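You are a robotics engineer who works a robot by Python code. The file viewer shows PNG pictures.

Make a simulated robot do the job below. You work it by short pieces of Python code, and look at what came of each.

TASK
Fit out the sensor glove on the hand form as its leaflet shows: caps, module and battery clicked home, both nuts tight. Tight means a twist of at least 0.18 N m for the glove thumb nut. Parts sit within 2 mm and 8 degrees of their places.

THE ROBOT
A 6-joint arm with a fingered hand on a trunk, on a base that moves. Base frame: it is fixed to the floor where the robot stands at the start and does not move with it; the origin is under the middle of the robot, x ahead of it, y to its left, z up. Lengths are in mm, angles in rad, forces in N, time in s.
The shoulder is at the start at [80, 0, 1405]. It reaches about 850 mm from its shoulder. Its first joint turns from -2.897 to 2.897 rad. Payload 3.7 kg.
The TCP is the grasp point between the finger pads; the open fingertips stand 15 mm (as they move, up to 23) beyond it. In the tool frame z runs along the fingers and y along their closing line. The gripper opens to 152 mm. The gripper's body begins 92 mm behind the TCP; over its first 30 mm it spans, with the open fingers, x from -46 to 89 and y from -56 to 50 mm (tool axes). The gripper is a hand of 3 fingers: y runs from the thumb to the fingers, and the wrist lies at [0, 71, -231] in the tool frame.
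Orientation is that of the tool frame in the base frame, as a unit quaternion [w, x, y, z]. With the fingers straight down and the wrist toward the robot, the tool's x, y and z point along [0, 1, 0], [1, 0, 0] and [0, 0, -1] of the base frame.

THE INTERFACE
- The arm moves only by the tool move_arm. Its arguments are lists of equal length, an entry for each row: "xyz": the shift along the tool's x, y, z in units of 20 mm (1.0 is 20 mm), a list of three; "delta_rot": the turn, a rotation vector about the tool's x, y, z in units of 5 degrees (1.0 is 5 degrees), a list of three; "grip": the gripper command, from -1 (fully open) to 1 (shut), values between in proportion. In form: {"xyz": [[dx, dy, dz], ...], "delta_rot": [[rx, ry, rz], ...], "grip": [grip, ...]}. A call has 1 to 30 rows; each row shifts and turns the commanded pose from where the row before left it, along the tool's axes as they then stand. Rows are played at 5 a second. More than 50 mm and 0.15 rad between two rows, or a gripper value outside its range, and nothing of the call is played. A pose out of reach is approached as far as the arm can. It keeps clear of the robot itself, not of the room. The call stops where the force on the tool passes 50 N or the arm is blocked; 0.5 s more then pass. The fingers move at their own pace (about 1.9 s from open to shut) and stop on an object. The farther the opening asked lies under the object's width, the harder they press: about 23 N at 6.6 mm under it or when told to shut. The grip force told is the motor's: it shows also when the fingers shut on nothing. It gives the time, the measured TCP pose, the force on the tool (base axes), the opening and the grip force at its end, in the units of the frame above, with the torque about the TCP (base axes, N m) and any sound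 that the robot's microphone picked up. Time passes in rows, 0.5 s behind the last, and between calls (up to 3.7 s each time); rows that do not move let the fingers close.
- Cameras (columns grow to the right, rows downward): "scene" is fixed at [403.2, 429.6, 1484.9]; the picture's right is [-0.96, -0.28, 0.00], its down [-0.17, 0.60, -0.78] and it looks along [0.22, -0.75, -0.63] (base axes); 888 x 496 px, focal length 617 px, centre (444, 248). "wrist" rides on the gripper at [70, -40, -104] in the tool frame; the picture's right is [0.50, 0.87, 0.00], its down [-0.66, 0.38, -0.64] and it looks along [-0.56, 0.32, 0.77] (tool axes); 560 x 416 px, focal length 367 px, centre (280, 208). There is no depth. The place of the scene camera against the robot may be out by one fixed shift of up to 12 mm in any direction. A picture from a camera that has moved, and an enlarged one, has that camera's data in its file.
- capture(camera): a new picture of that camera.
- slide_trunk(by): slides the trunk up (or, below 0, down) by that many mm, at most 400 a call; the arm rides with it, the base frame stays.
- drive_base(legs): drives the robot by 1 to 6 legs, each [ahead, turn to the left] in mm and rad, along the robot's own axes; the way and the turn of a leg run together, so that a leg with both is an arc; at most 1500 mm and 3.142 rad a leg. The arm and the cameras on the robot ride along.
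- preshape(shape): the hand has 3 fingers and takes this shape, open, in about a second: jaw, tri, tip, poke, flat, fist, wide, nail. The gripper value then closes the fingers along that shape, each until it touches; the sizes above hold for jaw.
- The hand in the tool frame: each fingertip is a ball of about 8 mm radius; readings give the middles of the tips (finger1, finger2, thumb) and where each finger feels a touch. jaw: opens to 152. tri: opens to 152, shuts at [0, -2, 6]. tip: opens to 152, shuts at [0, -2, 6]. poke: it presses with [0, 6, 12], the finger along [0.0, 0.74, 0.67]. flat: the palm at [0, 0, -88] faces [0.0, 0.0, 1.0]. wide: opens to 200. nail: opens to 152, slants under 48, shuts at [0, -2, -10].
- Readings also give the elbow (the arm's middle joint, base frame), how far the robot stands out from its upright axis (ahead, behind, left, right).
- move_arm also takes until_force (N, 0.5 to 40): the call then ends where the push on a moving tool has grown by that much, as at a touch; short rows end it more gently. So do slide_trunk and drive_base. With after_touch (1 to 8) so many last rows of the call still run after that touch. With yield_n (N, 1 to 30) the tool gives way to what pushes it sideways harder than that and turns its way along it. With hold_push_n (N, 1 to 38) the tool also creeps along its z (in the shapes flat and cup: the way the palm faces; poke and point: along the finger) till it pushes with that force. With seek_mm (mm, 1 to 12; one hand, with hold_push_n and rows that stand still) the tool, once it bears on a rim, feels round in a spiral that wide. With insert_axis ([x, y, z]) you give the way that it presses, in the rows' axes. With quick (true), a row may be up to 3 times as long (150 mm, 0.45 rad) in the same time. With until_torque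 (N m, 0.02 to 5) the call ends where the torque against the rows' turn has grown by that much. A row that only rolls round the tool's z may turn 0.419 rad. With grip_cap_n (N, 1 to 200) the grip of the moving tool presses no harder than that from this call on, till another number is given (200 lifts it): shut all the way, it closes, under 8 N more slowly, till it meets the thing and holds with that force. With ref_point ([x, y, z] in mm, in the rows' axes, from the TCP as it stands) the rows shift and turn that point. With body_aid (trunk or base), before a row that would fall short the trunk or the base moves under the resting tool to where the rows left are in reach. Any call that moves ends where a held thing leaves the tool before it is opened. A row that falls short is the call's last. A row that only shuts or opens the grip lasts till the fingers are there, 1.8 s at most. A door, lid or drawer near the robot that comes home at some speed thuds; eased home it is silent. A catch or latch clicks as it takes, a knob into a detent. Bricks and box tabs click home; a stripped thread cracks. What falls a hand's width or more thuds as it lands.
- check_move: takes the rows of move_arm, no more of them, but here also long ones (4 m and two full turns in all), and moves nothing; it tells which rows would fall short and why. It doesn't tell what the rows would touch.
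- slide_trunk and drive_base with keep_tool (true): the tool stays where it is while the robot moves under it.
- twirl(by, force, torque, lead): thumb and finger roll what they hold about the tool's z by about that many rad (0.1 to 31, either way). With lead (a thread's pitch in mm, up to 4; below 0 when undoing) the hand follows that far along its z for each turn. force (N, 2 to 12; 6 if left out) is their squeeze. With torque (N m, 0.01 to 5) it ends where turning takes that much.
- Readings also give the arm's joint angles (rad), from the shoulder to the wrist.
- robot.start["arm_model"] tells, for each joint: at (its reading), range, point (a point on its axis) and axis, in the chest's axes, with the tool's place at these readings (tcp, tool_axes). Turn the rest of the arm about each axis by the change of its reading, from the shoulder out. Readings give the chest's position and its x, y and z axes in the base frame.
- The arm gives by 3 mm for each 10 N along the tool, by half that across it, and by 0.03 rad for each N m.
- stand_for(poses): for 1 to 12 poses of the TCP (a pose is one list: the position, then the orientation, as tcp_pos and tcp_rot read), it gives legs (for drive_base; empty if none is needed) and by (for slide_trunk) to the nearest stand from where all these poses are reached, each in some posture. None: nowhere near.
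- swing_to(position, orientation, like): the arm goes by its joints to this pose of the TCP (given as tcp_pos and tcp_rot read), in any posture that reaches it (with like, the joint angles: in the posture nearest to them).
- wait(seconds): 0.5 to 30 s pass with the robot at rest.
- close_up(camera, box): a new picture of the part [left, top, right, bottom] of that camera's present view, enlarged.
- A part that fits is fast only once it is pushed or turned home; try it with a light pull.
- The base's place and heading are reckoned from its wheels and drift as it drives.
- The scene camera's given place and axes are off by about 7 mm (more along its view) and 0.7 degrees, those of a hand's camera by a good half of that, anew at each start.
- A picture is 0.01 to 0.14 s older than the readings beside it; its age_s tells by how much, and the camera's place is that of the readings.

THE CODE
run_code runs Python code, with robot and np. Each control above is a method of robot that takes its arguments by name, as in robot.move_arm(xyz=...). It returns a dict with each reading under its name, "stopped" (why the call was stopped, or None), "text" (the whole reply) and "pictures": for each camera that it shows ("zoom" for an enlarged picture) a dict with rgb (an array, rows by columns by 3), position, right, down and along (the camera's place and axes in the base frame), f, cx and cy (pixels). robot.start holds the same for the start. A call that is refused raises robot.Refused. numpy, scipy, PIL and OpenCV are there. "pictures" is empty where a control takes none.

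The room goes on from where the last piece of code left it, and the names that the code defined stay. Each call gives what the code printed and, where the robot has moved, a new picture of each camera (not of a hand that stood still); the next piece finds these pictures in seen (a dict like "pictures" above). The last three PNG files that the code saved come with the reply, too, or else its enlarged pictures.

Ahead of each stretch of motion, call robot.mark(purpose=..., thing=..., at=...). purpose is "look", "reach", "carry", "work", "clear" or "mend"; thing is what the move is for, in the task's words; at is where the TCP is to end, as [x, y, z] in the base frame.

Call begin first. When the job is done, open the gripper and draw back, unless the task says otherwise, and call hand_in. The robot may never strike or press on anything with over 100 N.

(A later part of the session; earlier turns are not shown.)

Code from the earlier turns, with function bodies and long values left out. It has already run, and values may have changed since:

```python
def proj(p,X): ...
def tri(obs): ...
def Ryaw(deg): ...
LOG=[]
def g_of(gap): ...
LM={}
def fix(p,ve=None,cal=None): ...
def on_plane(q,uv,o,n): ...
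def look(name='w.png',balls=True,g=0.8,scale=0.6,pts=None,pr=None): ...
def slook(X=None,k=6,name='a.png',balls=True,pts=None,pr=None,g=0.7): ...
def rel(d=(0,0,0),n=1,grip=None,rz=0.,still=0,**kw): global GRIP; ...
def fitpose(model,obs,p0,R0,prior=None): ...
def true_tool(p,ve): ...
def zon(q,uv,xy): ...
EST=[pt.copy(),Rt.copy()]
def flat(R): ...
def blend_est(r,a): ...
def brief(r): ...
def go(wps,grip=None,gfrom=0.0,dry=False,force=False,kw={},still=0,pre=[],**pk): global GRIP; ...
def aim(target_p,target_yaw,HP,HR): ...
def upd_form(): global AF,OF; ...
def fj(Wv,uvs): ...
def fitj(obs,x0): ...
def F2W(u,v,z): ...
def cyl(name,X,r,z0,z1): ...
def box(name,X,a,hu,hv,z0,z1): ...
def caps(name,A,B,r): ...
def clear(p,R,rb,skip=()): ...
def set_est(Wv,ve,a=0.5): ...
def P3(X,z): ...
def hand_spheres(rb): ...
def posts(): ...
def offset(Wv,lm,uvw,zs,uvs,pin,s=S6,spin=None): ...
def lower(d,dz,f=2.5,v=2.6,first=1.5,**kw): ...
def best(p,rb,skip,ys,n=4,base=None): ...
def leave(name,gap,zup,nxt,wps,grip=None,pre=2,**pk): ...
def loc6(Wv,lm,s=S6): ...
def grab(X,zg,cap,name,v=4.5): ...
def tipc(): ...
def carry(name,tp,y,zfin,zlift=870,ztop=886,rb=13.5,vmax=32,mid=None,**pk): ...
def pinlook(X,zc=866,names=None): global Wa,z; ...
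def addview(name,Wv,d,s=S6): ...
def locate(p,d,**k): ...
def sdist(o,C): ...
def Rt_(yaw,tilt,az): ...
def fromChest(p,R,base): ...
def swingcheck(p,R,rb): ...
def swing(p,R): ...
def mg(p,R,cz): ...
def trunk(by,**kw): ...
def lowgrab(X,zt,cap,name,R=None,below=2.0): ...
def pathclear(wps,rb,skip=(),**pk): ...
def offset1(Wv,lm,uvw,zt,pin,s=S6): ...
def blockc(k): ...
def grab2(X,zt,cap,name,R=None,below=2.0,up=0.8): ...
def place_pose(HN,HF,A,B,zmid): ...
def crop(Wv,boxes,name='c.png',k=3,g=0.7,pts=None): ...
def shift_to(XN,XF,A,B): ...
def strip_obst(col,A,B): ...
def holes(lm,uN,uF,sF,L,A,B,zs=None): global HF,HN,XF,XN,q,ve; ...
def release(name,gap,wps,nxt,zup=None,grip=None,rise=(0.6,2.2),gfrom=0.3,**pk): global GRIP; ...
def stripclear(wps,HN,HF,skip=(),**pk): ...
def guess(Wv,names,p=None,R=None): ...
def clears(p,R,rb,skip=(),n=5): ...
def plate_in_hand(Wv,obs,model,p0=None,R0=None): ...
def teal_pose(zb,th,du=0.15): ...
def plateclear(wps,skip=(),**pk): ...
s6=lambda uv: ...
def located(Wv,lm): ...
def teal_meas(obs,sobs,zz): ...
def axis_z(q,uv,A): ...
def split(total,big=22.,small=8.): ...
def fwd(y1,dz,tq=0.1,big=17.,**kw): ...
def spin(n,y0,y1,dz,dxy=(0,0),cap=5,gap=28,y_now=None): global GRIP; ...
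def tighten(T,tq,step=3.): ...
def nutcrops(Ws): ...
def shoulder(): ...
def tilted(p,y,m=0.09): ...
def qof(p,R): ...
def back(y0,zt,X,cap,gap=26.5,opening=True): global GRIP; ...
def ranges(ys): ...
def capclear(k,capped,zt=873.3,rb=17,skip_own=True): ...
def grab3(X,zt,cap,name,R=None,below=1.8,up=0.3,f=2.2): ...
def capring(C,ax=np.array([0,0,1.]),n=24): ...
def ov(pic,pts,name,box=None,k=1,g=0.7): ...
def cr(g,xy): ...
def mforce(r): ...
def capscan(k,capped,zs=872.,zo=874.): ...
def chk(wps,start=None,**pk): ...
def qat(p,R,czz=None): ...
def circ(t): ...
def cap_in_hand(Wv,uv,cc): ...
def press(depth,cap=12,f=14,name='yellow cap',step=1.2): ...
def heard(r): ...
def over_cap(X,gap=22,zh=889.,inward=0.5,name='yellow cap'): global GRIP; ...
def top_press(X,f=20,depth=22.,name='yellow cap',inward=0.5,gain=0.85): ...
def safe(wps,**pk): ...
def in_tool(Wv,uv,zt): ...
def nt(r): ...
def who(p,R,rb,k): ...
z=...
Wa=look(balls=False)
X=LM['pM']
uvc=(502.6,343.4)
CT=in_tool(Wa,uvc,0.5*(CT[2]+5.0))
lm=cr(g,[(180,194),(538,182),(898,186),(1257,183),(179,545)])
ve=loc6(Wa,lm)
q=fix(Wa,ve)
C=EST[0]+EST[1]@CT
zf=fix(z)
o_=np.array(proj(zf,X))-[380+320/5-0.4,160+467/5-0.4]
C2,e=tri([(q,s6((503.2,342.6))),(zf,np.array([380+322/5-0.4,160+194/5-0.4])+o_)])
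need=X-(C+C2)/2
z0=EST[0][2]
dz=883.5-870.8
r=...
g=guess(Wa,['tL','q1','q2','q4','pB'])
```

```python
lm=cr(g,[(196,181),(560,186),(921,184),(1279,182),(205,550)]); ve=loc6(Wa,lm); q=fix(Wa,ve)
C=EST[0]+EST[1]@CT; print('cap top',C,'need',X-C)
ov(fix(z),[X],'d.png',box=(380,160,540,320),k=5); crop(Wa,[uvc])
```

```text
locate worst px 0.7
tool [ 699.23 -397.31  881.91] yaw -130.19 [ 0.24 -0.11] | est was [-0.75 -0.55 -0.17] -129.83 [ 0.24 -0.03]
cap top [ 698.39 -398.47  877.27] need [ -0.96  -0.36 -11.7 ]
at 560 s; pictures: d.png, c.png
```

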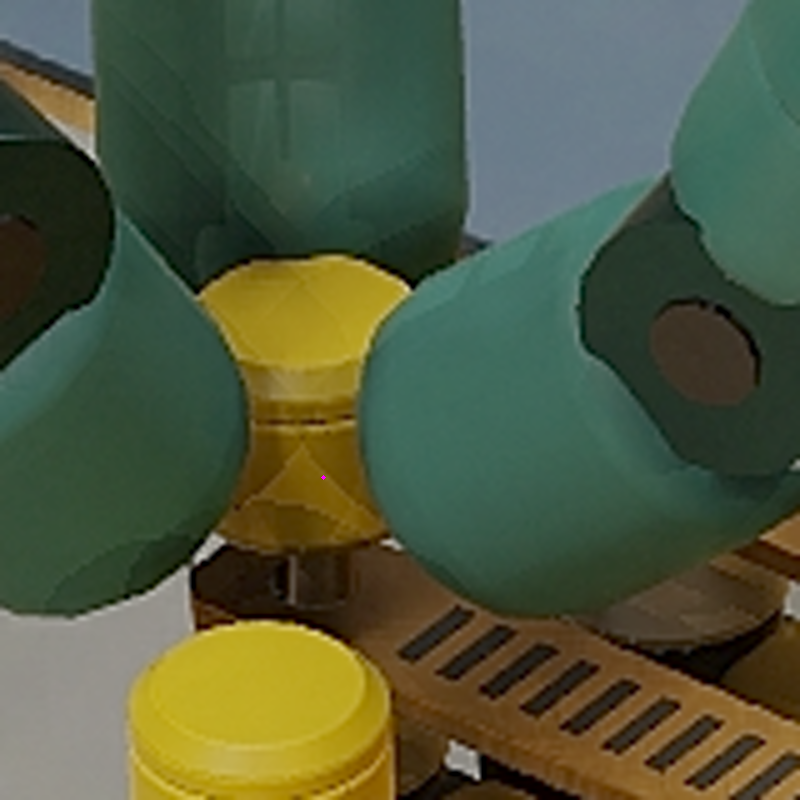

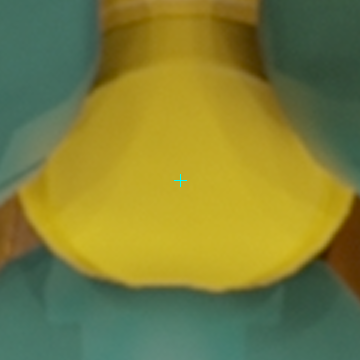

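```python
z0=EST[0][2]; dz=877.0-870.8
r=lower(np.array([-0.9,-0.3,0]),dz,f=2.5,v=1.8,first=-0.3); print('down',z0-EST[0][2],'of',dz,r['stopped'])
if z0-EST[0][2]>dz-2.2:
    r=over_cap(X,gap=20.5,inward=0.0)
pinlook(X,868); g=guess(Wa,['tL','q1','q2','q4','pB']); crop(Wa,list(g.values())+[(497.4,280)])
```

```text
rows 5 min margin 0.38 at 0 max jump 0.01 q_end [ 0.89  0.75  0.    0.61  0.66 -1.59  1.2 ]
t 562.0 p [697.4, -397.5, 875.4] yaw -130.1 F [-0.6, -0.2, 2.5] M [0.0, -0.01, 0.03] gap 11.2 ff 5.0 tips [[12.4, 6.5, 6.4], [-12.2, 6.8, 5.9], [-0.1, -11.7, 6.3]]
   > touch: [[6.9, 5.0, 5.8], [-5.4, 4.1, 5.8], [-0.4, -5.8, 6.1]]
   > stopped in row 5: the force on the tool changed by as much as was asked; the commanded pose now lies on the row's line, as far along as the tool got
   read-est [-0.14 -0.13  0.  ] [-0.04 -0.23 -0.11]
down 5.836121860551657 of 6.2000000000000455 stopped in row 5: the force on the tool changed by as much as was asked; the commanded pose now lies on the row's line, as far along as the tool got
t 565.3 p [696.0, -398.7, 888.2] yaw -130.0 F [-0.2, 0.7, 0.6] M [0.05, 0.03, -0.04] gap 0.0 ff 7.6 tips [[5.2, 3.0, 6.6], [-6.4, 3.3, 7.7], [0.4, -7.6, 5.7]]
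   > heard: snap
at 565 s; pictures: scene, wrist, w.png, a.png, c.png
```

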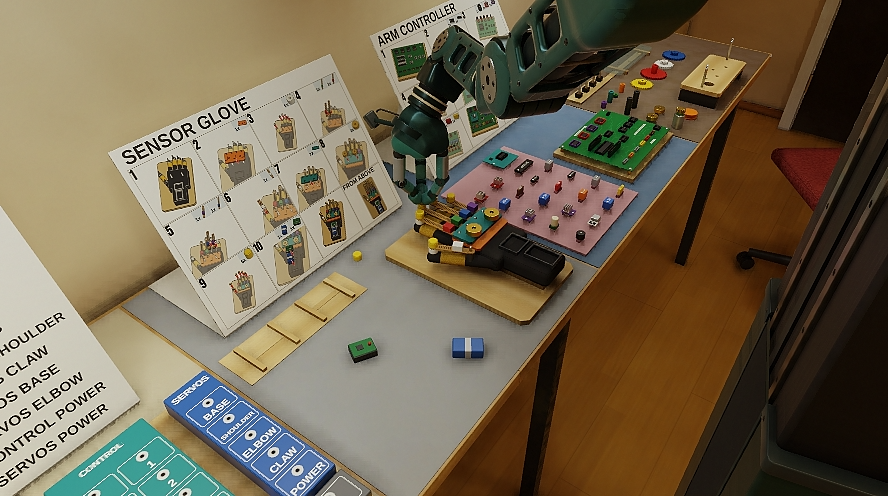

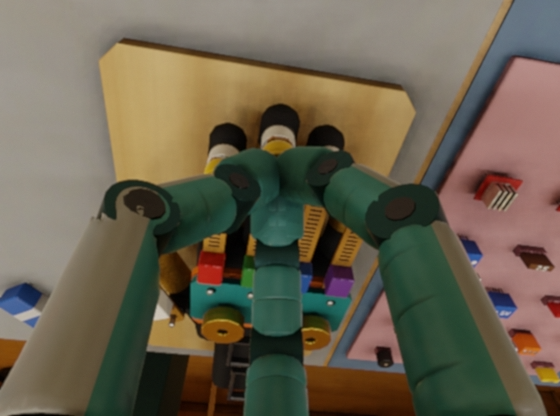

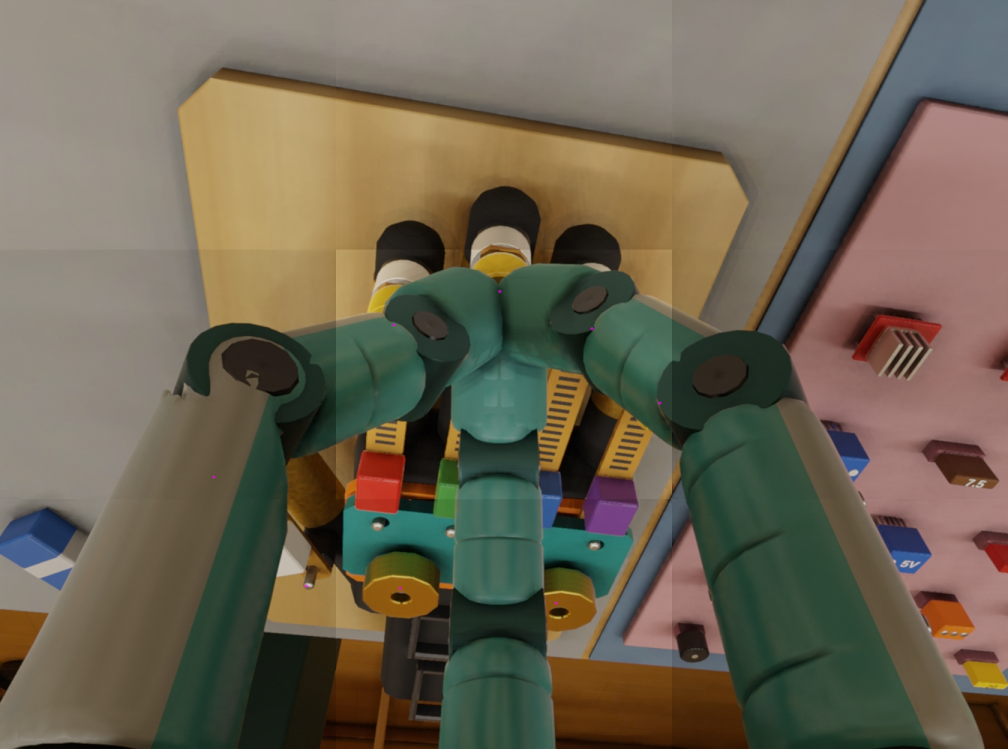

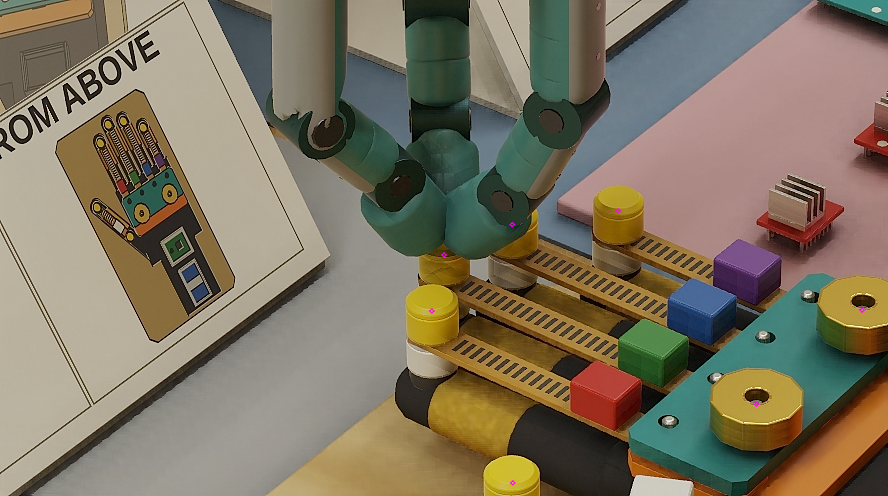

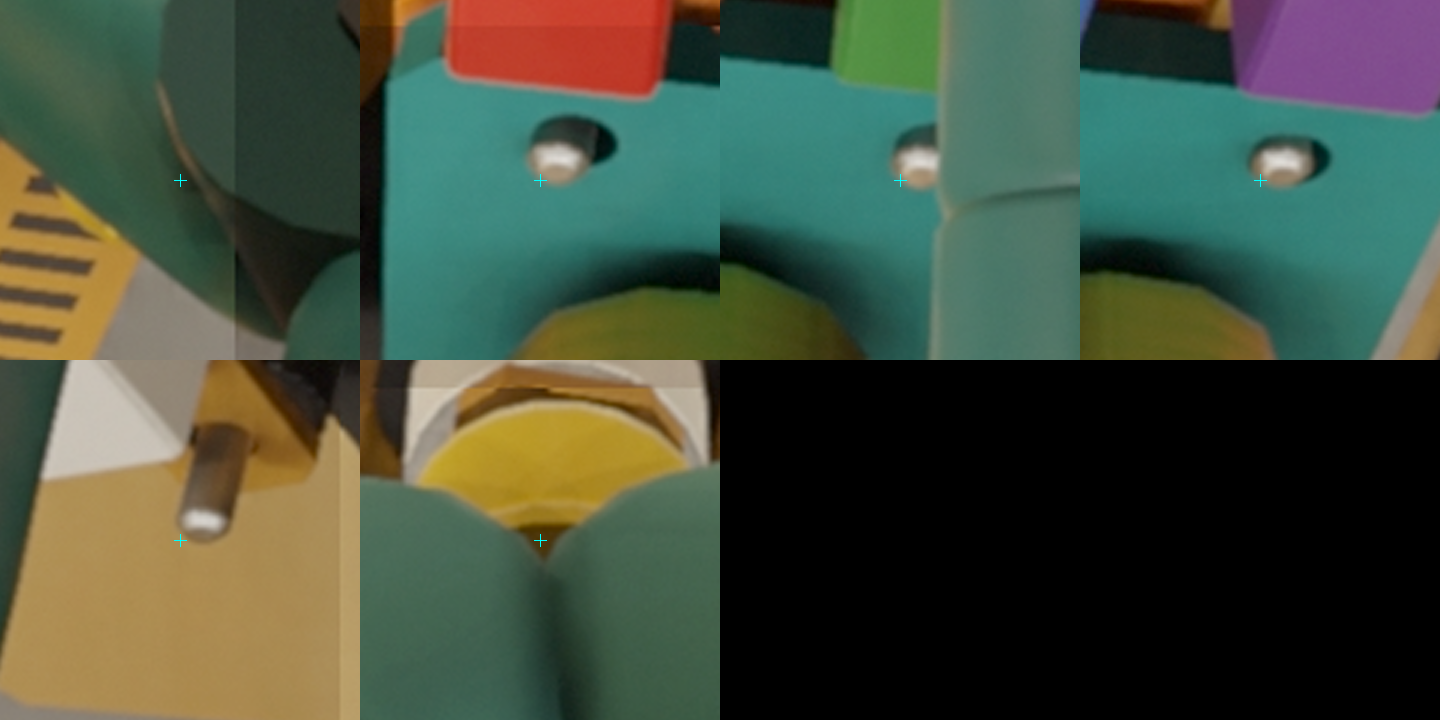

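```python
lm=cr(g,[(None,None),(559,165),(921,167),(1282,167),(204,526)]); ve=loc6(Wa,lm)
r=top_press(X,f=15)
pinlook(X,866)
```

```text
locate worst px 0.4
tool [ 697.17 -397.85  889.01] yaw -130.25 [-0.37  0.21] | est was [ 0.26 -0.98 -0.01] -130.02 [0. 0.]
shift [-0.06 -0.51  0.  ]
t 567.0 p [695.7, -400.3, 888.9] yaw -130.1 F [0.1, 0.2, 1.7] M [-0.03, 0.0, 0.0] gap 0.0 ff 5.3 tips [[5.8, 3.6, 6.5], [-5.8, 4.1, 6.8], [-0.1, -7.1, 6.5]]
   > stopped in row 6: the force on the tool changed by as much as was asked; the commanded pose now lies on the row's line, as far along as the tool got
[]
at 567 s; pictures: scene, wrist, w.png, a.png
```

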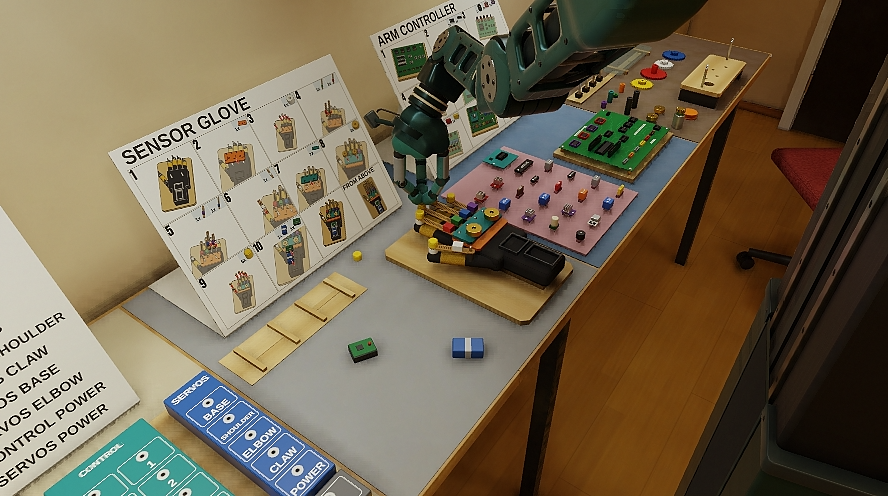

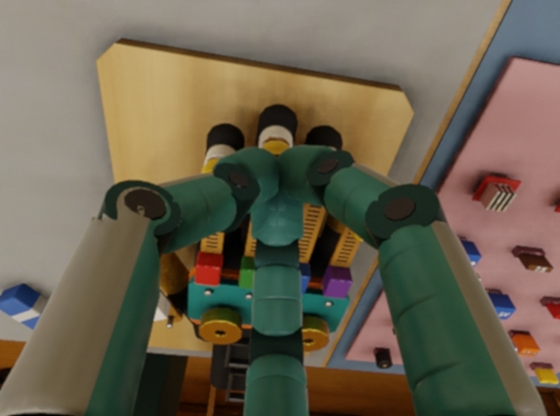

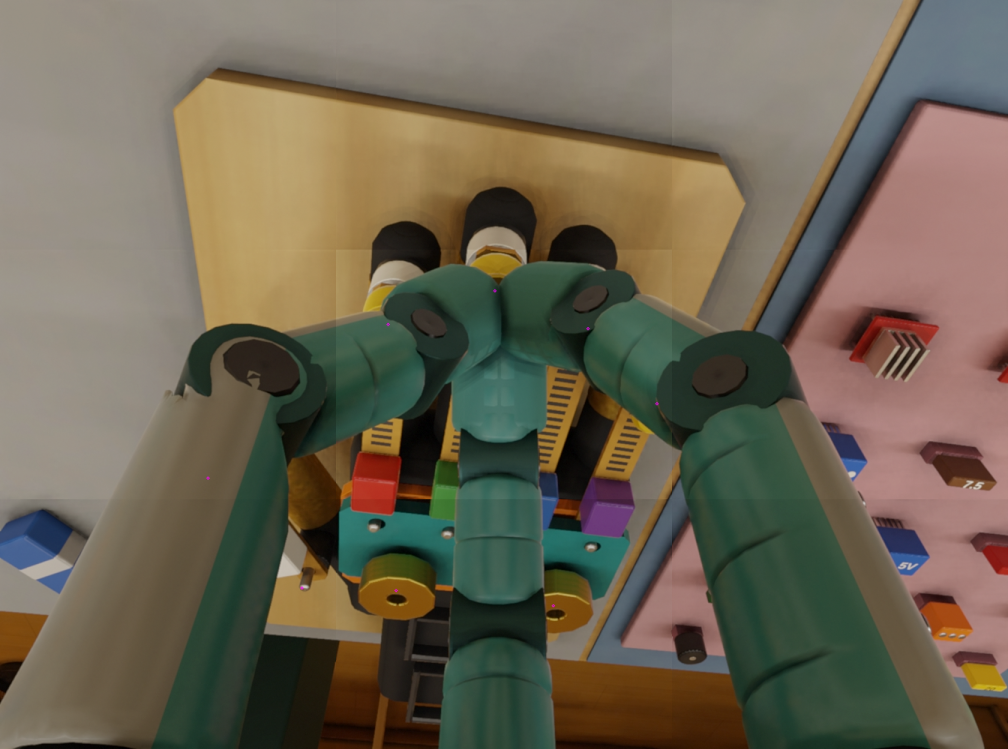

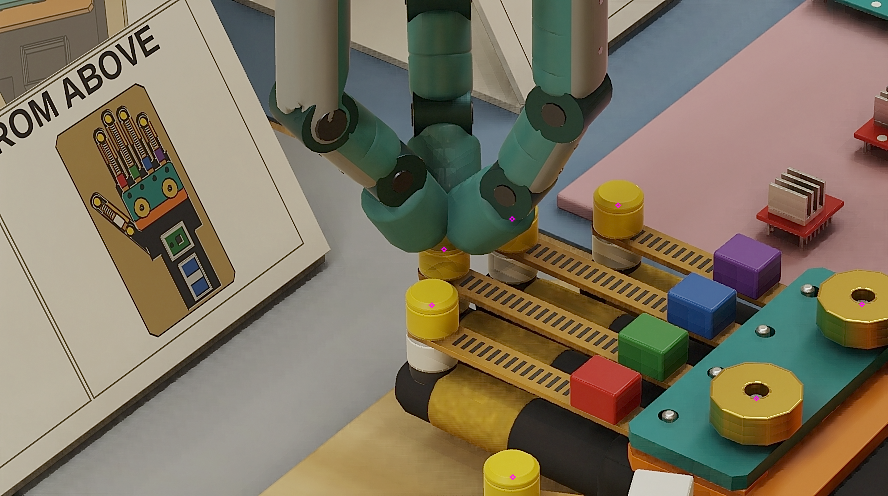

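```python
zf=fix(z)
pts=sum([list(capring(P3(LM[k],870.8),n=16)) for k in ('pM','pI','pL')],[])
ov(zf,pts,'d.png',box=(390,160,660,380),k=4);
ov(zf,[],'e.png',box=(390,160,660,380),k=4);
```

```text
at 567 s; pictures: d.png, e.png
```

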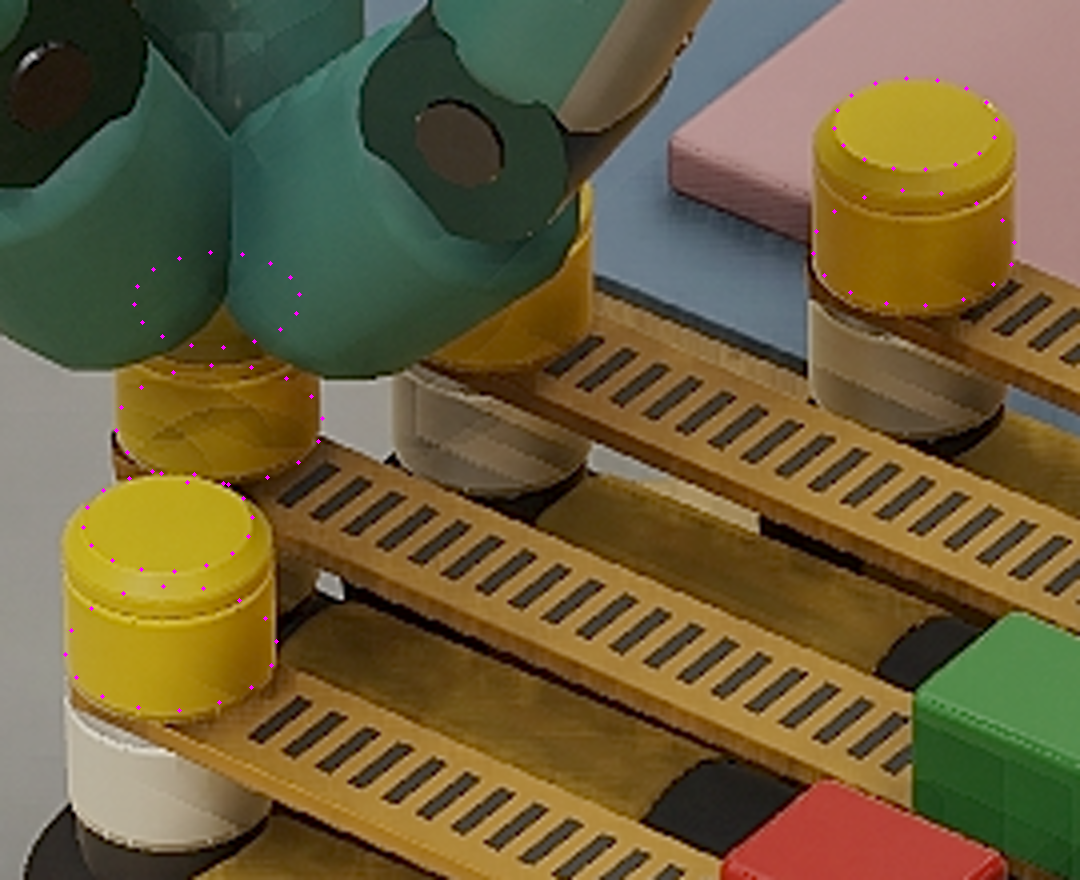

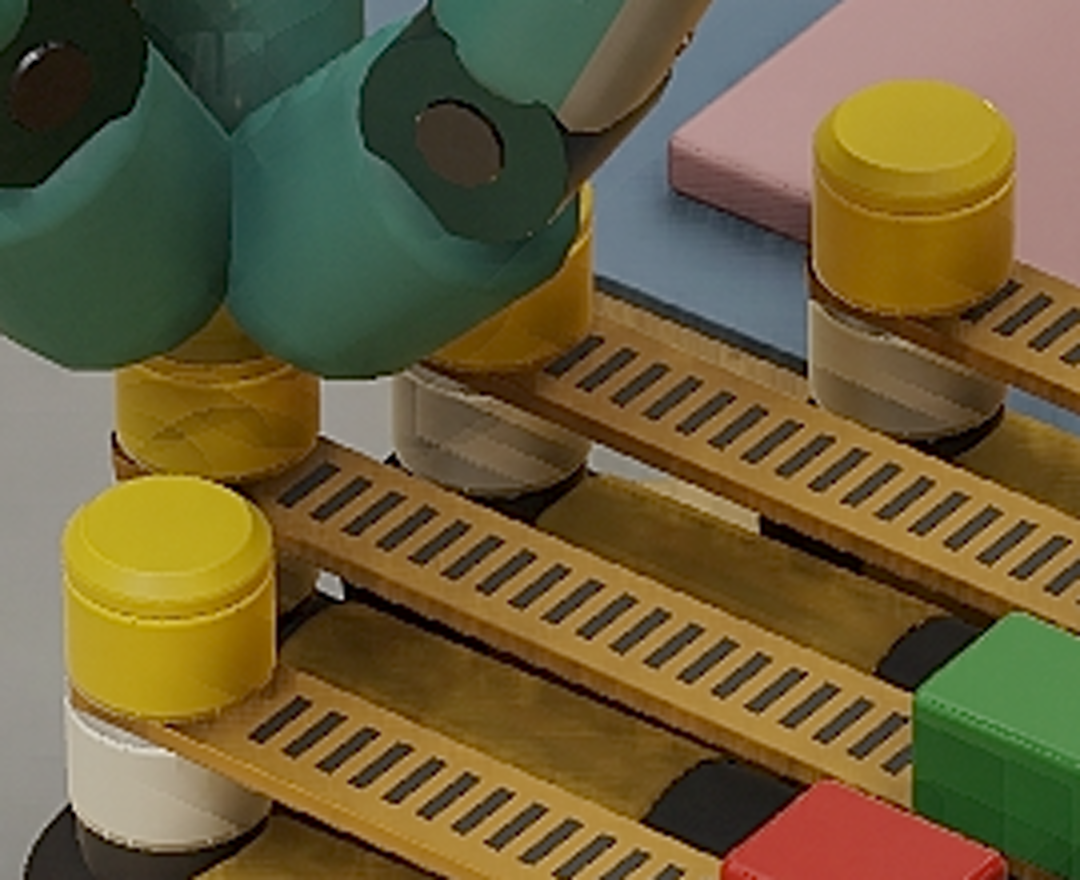

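```python
g=guess(Wa,['q1','q2','q4','pB','sA'],p=np.array([696.8,-399.5,888.5])); crop(Wa,list(g.values())+[(497,270)])
```

```text
at 567 s; pictures: c.png
```

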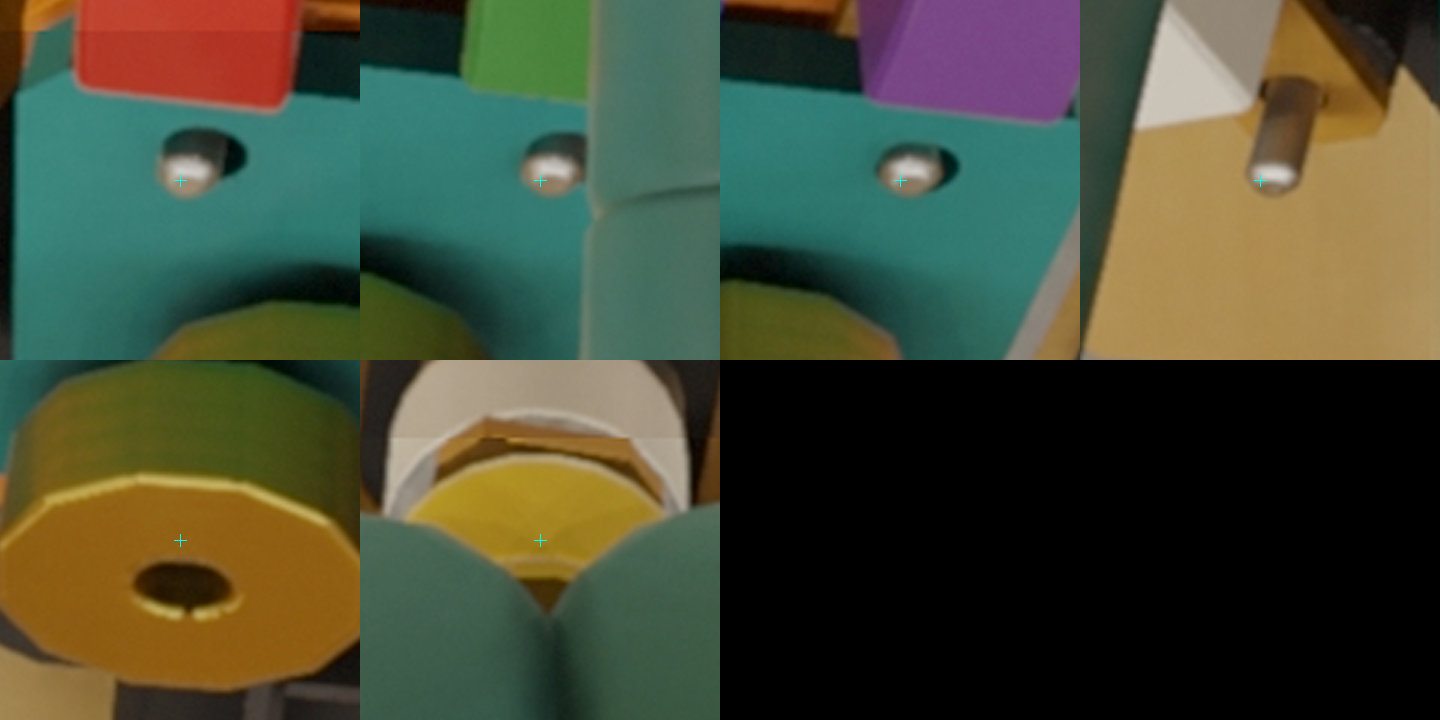

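```python
lm=cr(g,[(189,177),(552,176),(910,177),(1274,179),(None,None)]); ve=loc6(Wa,lm); q=fix(Wa,ve)
def rimz(q,uv,Xp,r=7.5):
    c=q['position']; u=P3(c-Xp,0); u/=np.linalg.norm(u); return axis_z(q,s6(uv),Xp+r*u)
print('pM rim',rimz(q,(497+(540-540)/5,270+(456-540)/5),X),'groove',rimz(q,(497+3/5,270+(558-540)/5),X))
for l in LOG[-6:]: print(l['time'],l['tcp_pos'],l['force'],l['finger_force'],[x for x in l['text'].split('\n') if 'heard' in x or 'touch' in x])
```

```text
locate worst px 0.4
tool [ 696.57 -399.01  888.34] yaw -130.26 [-0.19  0.32] | est was [0.54 0.66 0.01] -130.14 [-0.18  0.1 ]
pM rim (np.float64(861.199926787357), np.float64(0.05764334534123024)) groove (np.float64(870.1263638264718), np.float64(0.19249676024950152))
556.3 [722.6, -280.9, 843.3] [-0.2, -0.9, -0.1] 6.1 ['touch: [[6.5, 3.3, 5.6], [-5.6, 3.7, 6.0], [-0.9, -6.9, 6.5]]']
558.4 [697.9, -400.5, 888.1] [-0.3, 0.2, -0.3] 6.0 ['touch: [[7.1, 3.9, 6.9], [-5.4, 4.3, 6.2], [-0.4, -7.7, 6.0]]']
559.9 [698.8, -398.5, 882.0] [0.4, -1.1, 0.1] 6.0 ['touch: [[6.8, 3.9, 6.4], [-6.8, 3.2, 6.2], [-1.2, -6.4, 5.0]]']
562.0 [697.4, -397.5, 875.4] [-0.6, -0.2, 2.5] 5.0 ['touch: [[6.9, 5.0, 5.8], [-5.4, 4.1, 5.8], [-0.4, -5.8, 6.1]]']
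565.3 [696.0, -398.7, 888.2] [-0.2, 0.7, 0.6] 7.6 ['heard: snap']
567.0 [695.7, -400.3, 888.9] [0.1, 0.2, 1.7] 5.3 []
at 567 s; pictures: none, as the robot has not moved
```

```python
r=top_press(X,f=25,depth=24,inward=1.0)
pinlook(X,866); g=guess(Wa,['q1','q2','q4','pB']); crop(Wa,list(g.values())+[(497,270)])
zf=fix(z); ov(zf,pts,'d.png',box=(390,160,660,380),k=4);
```

```text
shift [0.18 0.8  0.  ]
t 569.4 p [696.4, -401.7, 888.5] yaw -130.1 F [-2.5, 2.4, 5.1] M [0.03, 0.06, -0.03] gap 0.0 ff 9.7 tips [[5.8, 3.6, 6.5], [-6.9, 3.1, 7.8], [-0.1, -7.1, 6.5]]
   > touch: [-, [-4.1, 1.8, 12.7], -]
   > stopped in row 9: the force on the tool changed by as much as was asked; the commanded pose now lies on the row's line, as far along as the tool got
[]
at 569 s; pictures: scene, wrist, a.png, c.png, d.png
```

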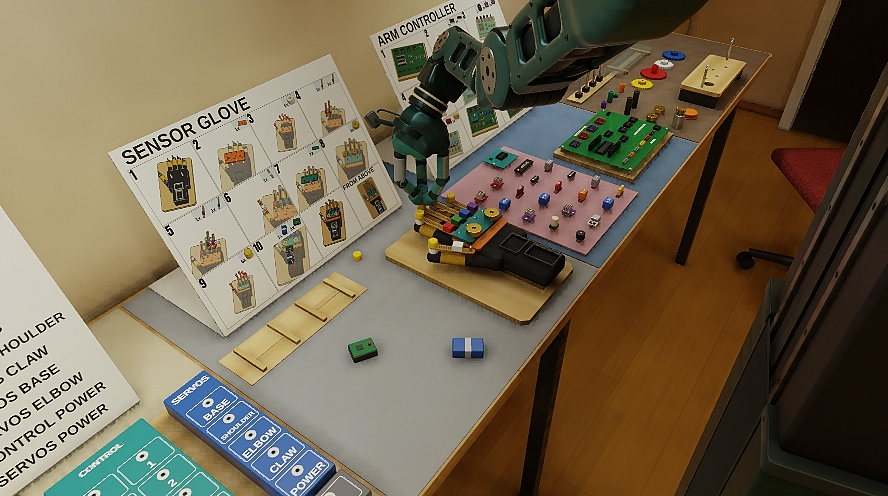

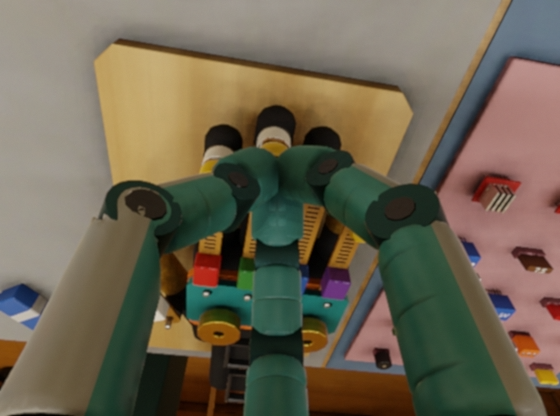

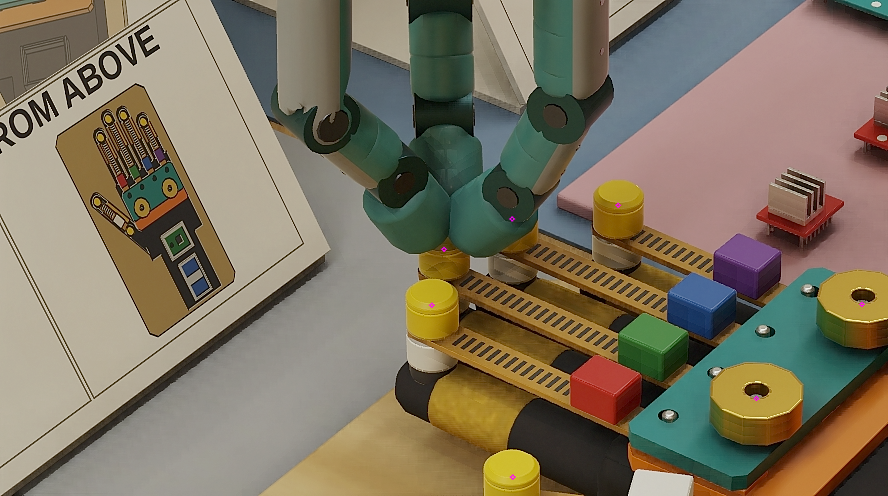

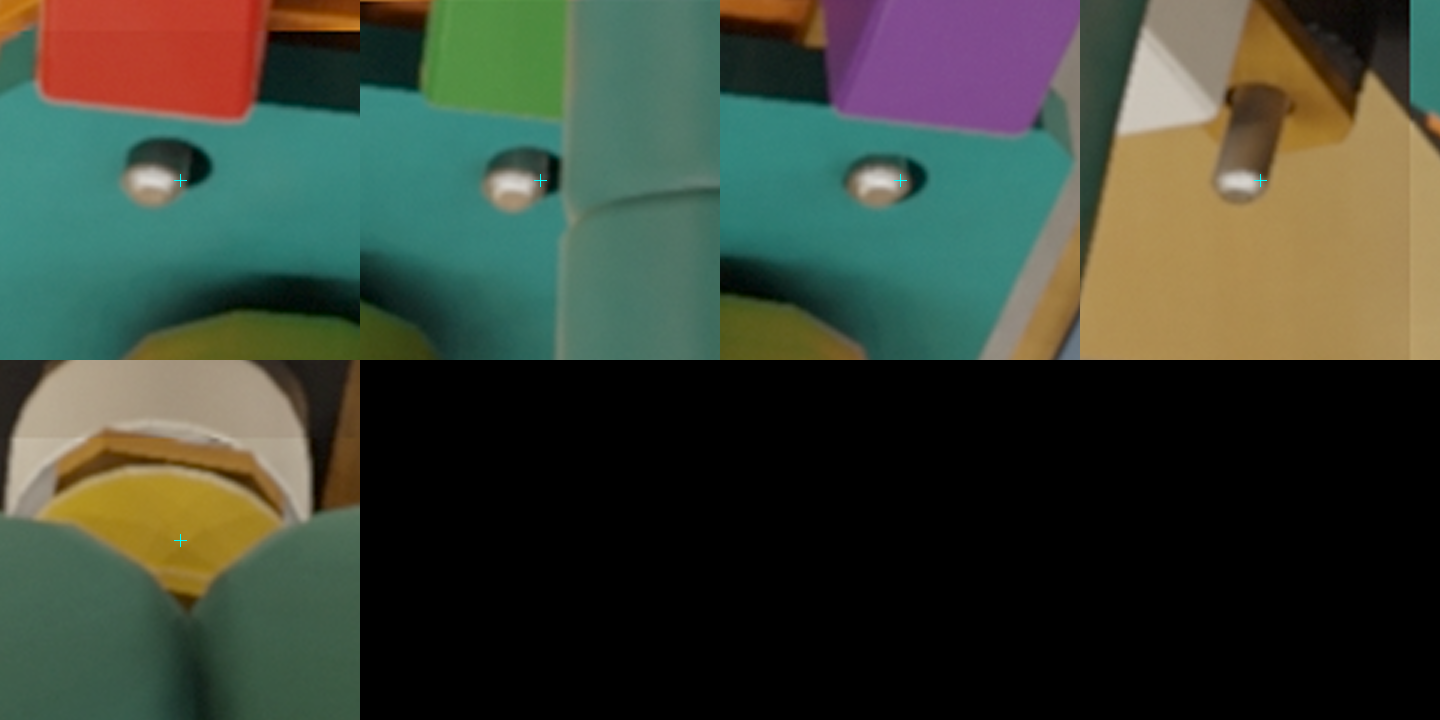

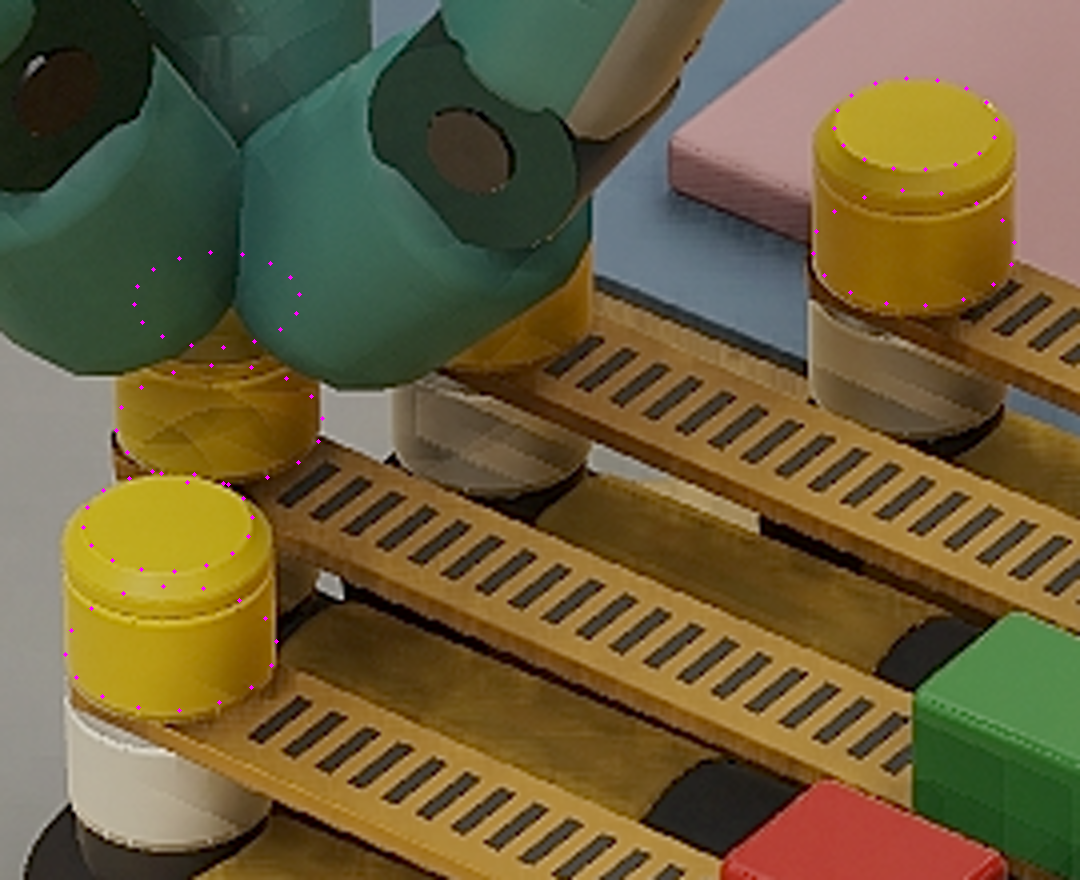

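```python
robot.mark(purpose='work',thing='yellow cap',at=[float(X[0]),float(X[1]),875.5])
EST[0]=np.array([697.0,-400.6,888.0])
r=go([(np.array([698.0,-399.0,889.0]),Ryaw(230))],grip=g_of(21.5),gfrom=0.4,vmax=3,still=1)
pinlook(X,866); g=guess(Wa,['q1','q2','q4','pB','tL','tR']); crop(Wa,list(g.values())+[(499,310)])
```

```text
rows 2 min margin 0.37 at 1 max jump 0.01 q_end [ 0.88  0.74  0.    0.67  0.66 -1.64  1.24]
t 570.8 p [698.9, -400.6, 886.2] yaw -130.1 F [-0.4, -0.1, 0.6] M [-0.01, -0.01, 0.0] gap 20.6 ff 0.1 tips [[16.3, 9.3, 5.8], [-16.8, 9.7, 5.7], [-0.1, -19.5, 6.0]]
   read-est [ 1.55 -1.84 -3.88] [ 0.12 -0.27 -0.11]
at 571 s; pictures: scene, wrist, w.png, a.png, c.png
```

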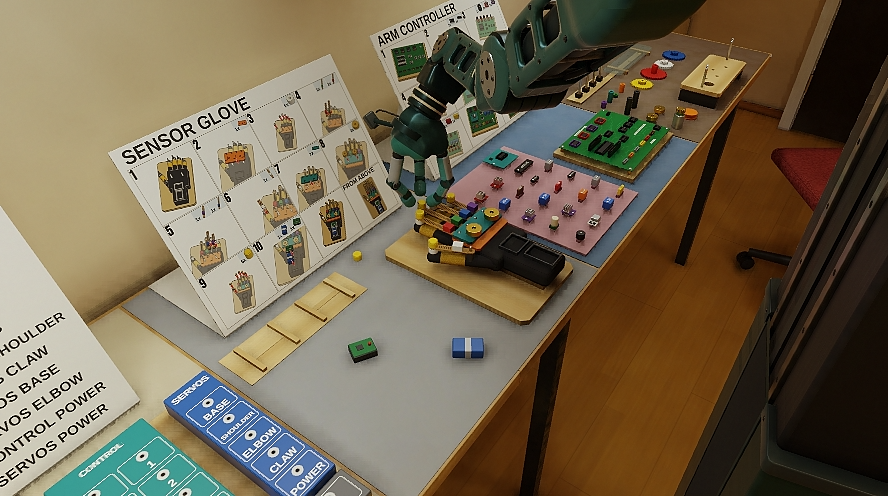

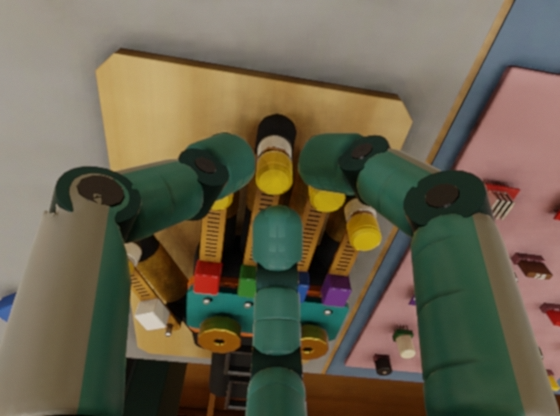

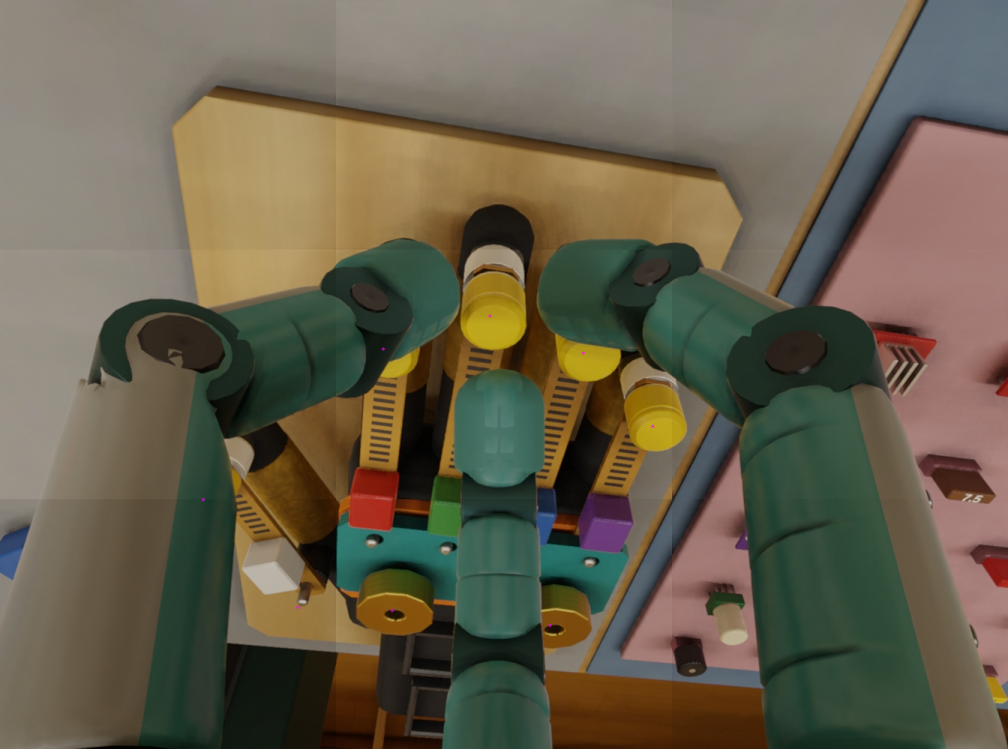

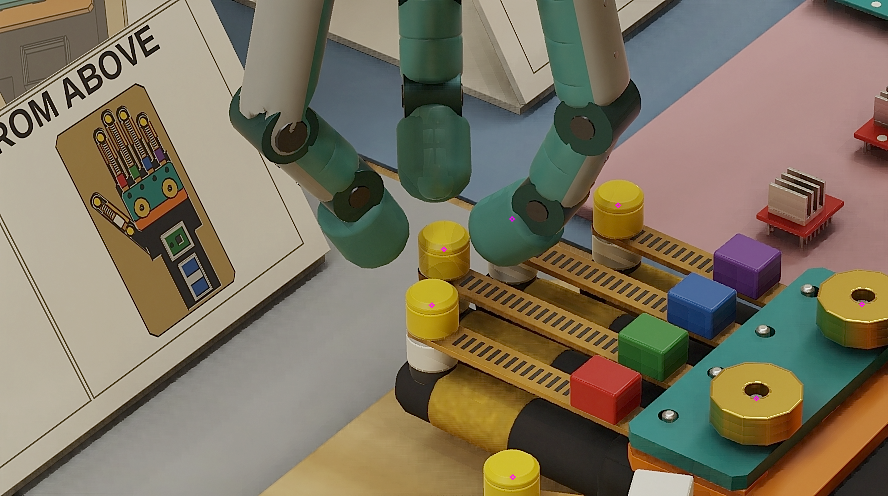

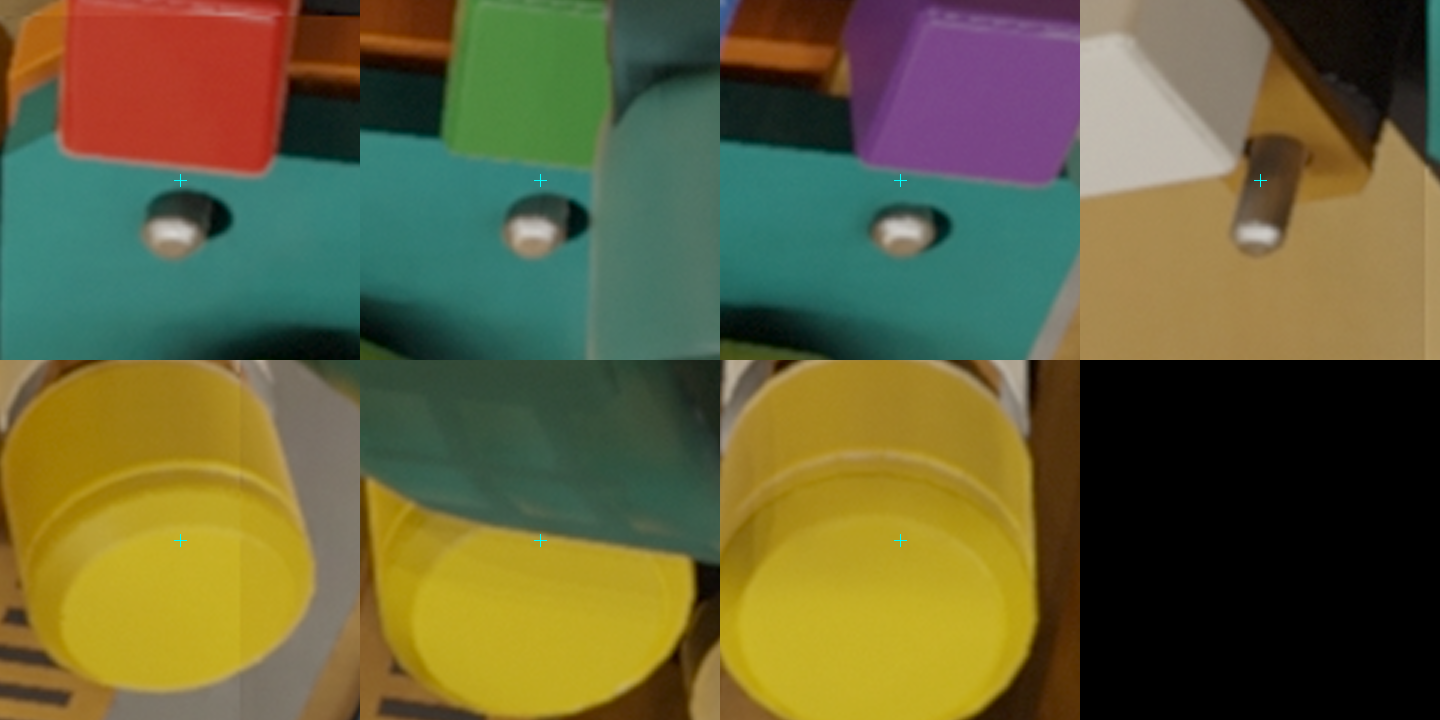

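```python
lm=cr(g,[(174,237),(535,237),(903,237),(1257,239),(175,607),(540,618)]); 
ve=loc6(Wa,{k:lm[k] for k in ('q1','q2','q4','pB')}); q=fix(Wa,ve)
uvM=(499+(872-900)/5,310+(622-540)/5)
print('M',axis_z(q,s6(uvM),X),'L',axis_z(q,s6(lm['tL']),LM['pL']),'R',axis_z(q,s6(lm['tR']),LM['pR']))
zf=fix(z); ov(zf,sum([list(capring(P3(LM[k],870.8),n=16))[:16] for k in ('pM','pI','pL','pT')],[]),'d.png',box=(390,160,660,380),k=4);
```

```text
locate worst px 0.7
tool [ 699.65 -399.97  885.53] yaw -130.22 [0.2  0.17] | est was [-1.49  0.78  3.08] -130.01 [0.03 0.01]
M (np.float64(872.2176947608582), np.float64(0.1114627995115208)) L (np.float64(870.9535274248868), np.float64(0.22544785940522752)) R (np.float64(871.5443143699767), np.float64(0.08993358017080941))
at 571 s; pictures: d.png
```

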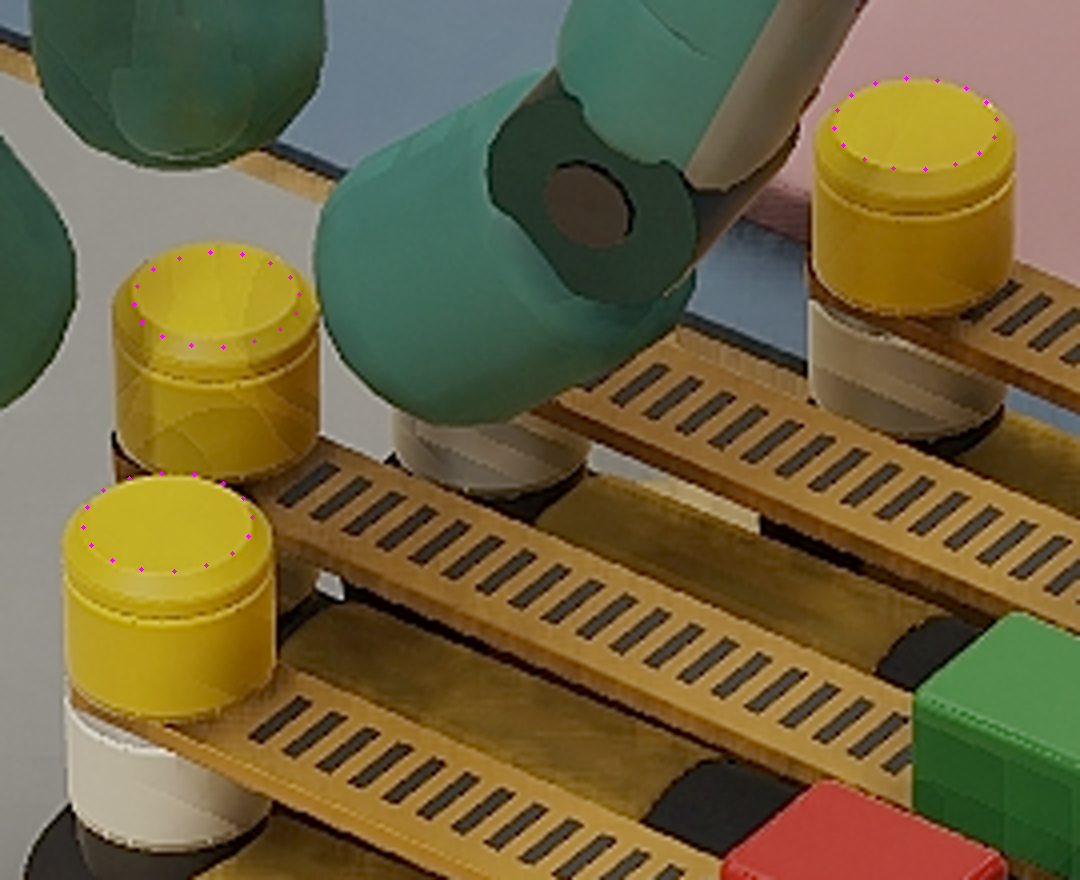

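```python
tgt=P3(X,875.2)-P3(EST[1]@[0.1,1.4,0],0); d=(tgt-EST[0]); print(d)
r=lower(P3(d,0)*0.85,-d[2],f=2.5,v=3.2,first=1.0)
r=rel(grip=1,still=1,grip_cap_n=8); F0=mforce(r); print(F0,heard(r))
r=rel((0,0,-1.3),n=2,still=2); print(mforce(r),heard(r))
pinlook(X,866); g=guess(Wa,['q1','q2','q4','pB','tL']); crop(Wa,list(g.values())+[(502,343),(502,285)])
```

```text
[ -1.4    2.28 -10.33]
rows 4 min margin 0.38 at 0 max jump 0.03 q_end [ 0.89  0.76  0.    0.58  0.66 -1.58  1.2 ]
t 572.1 p [696.6, -398.8, 875.2] yaw -130.1 F [0.2, 0.0, 0.5] M [0.01, 0.0, 0.01] gap 20.7 ff 0.1 tips [[16.3, 9.3, 5.8], [-16.8, 9.7, 5.7], [-0.1, -19.5, 6.0]]
   read-est [-0.69 -1.09 -0.23] [-0.03 -0.11  0.02]
t 573.3 p [697.1, -398.1, 874.4] yaw -130.1 F [0.5, 0.4, 0.7] M [0.01, -0.02, -0.01] gap 9.7 ff 5.4 tips [[10.5, 6.9, 6.7], [-11.6, 7.6, 5.9], [0.2, -11.6, 6.0]]
   > mean force: [0.44, 0.44, 0.41]
   > touch: [[5.8, 4.2, 5.8], [-6.7, 5.4, 5.4], [-1.0, -6.6, 5.6]]
[0.44 0.44 0.41] []
t 574.8 p [698.1, -398.8, 875.2] yaw -130.1 F [0.2, -0.5, -1.0] M [-0.04, -0.02, 0.01] gap 9.0 ff 5.7 tips [[11.2, 7.0, 6.8], [-12.6, 7.3, 5.5], [0.2, -11.6, 6.0]]
   > mean force: [0.23, 0.35, -0.28]
   > touch: [[6.3, 5.1, 5.6], [-6.9, 4.6, 6.4], [0.1, -6.1, 5.7]]
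[ 0.23  0.35 -0.28] []
at 575 s; pictures: scene, wrist, w.png, a.png, c.png
```

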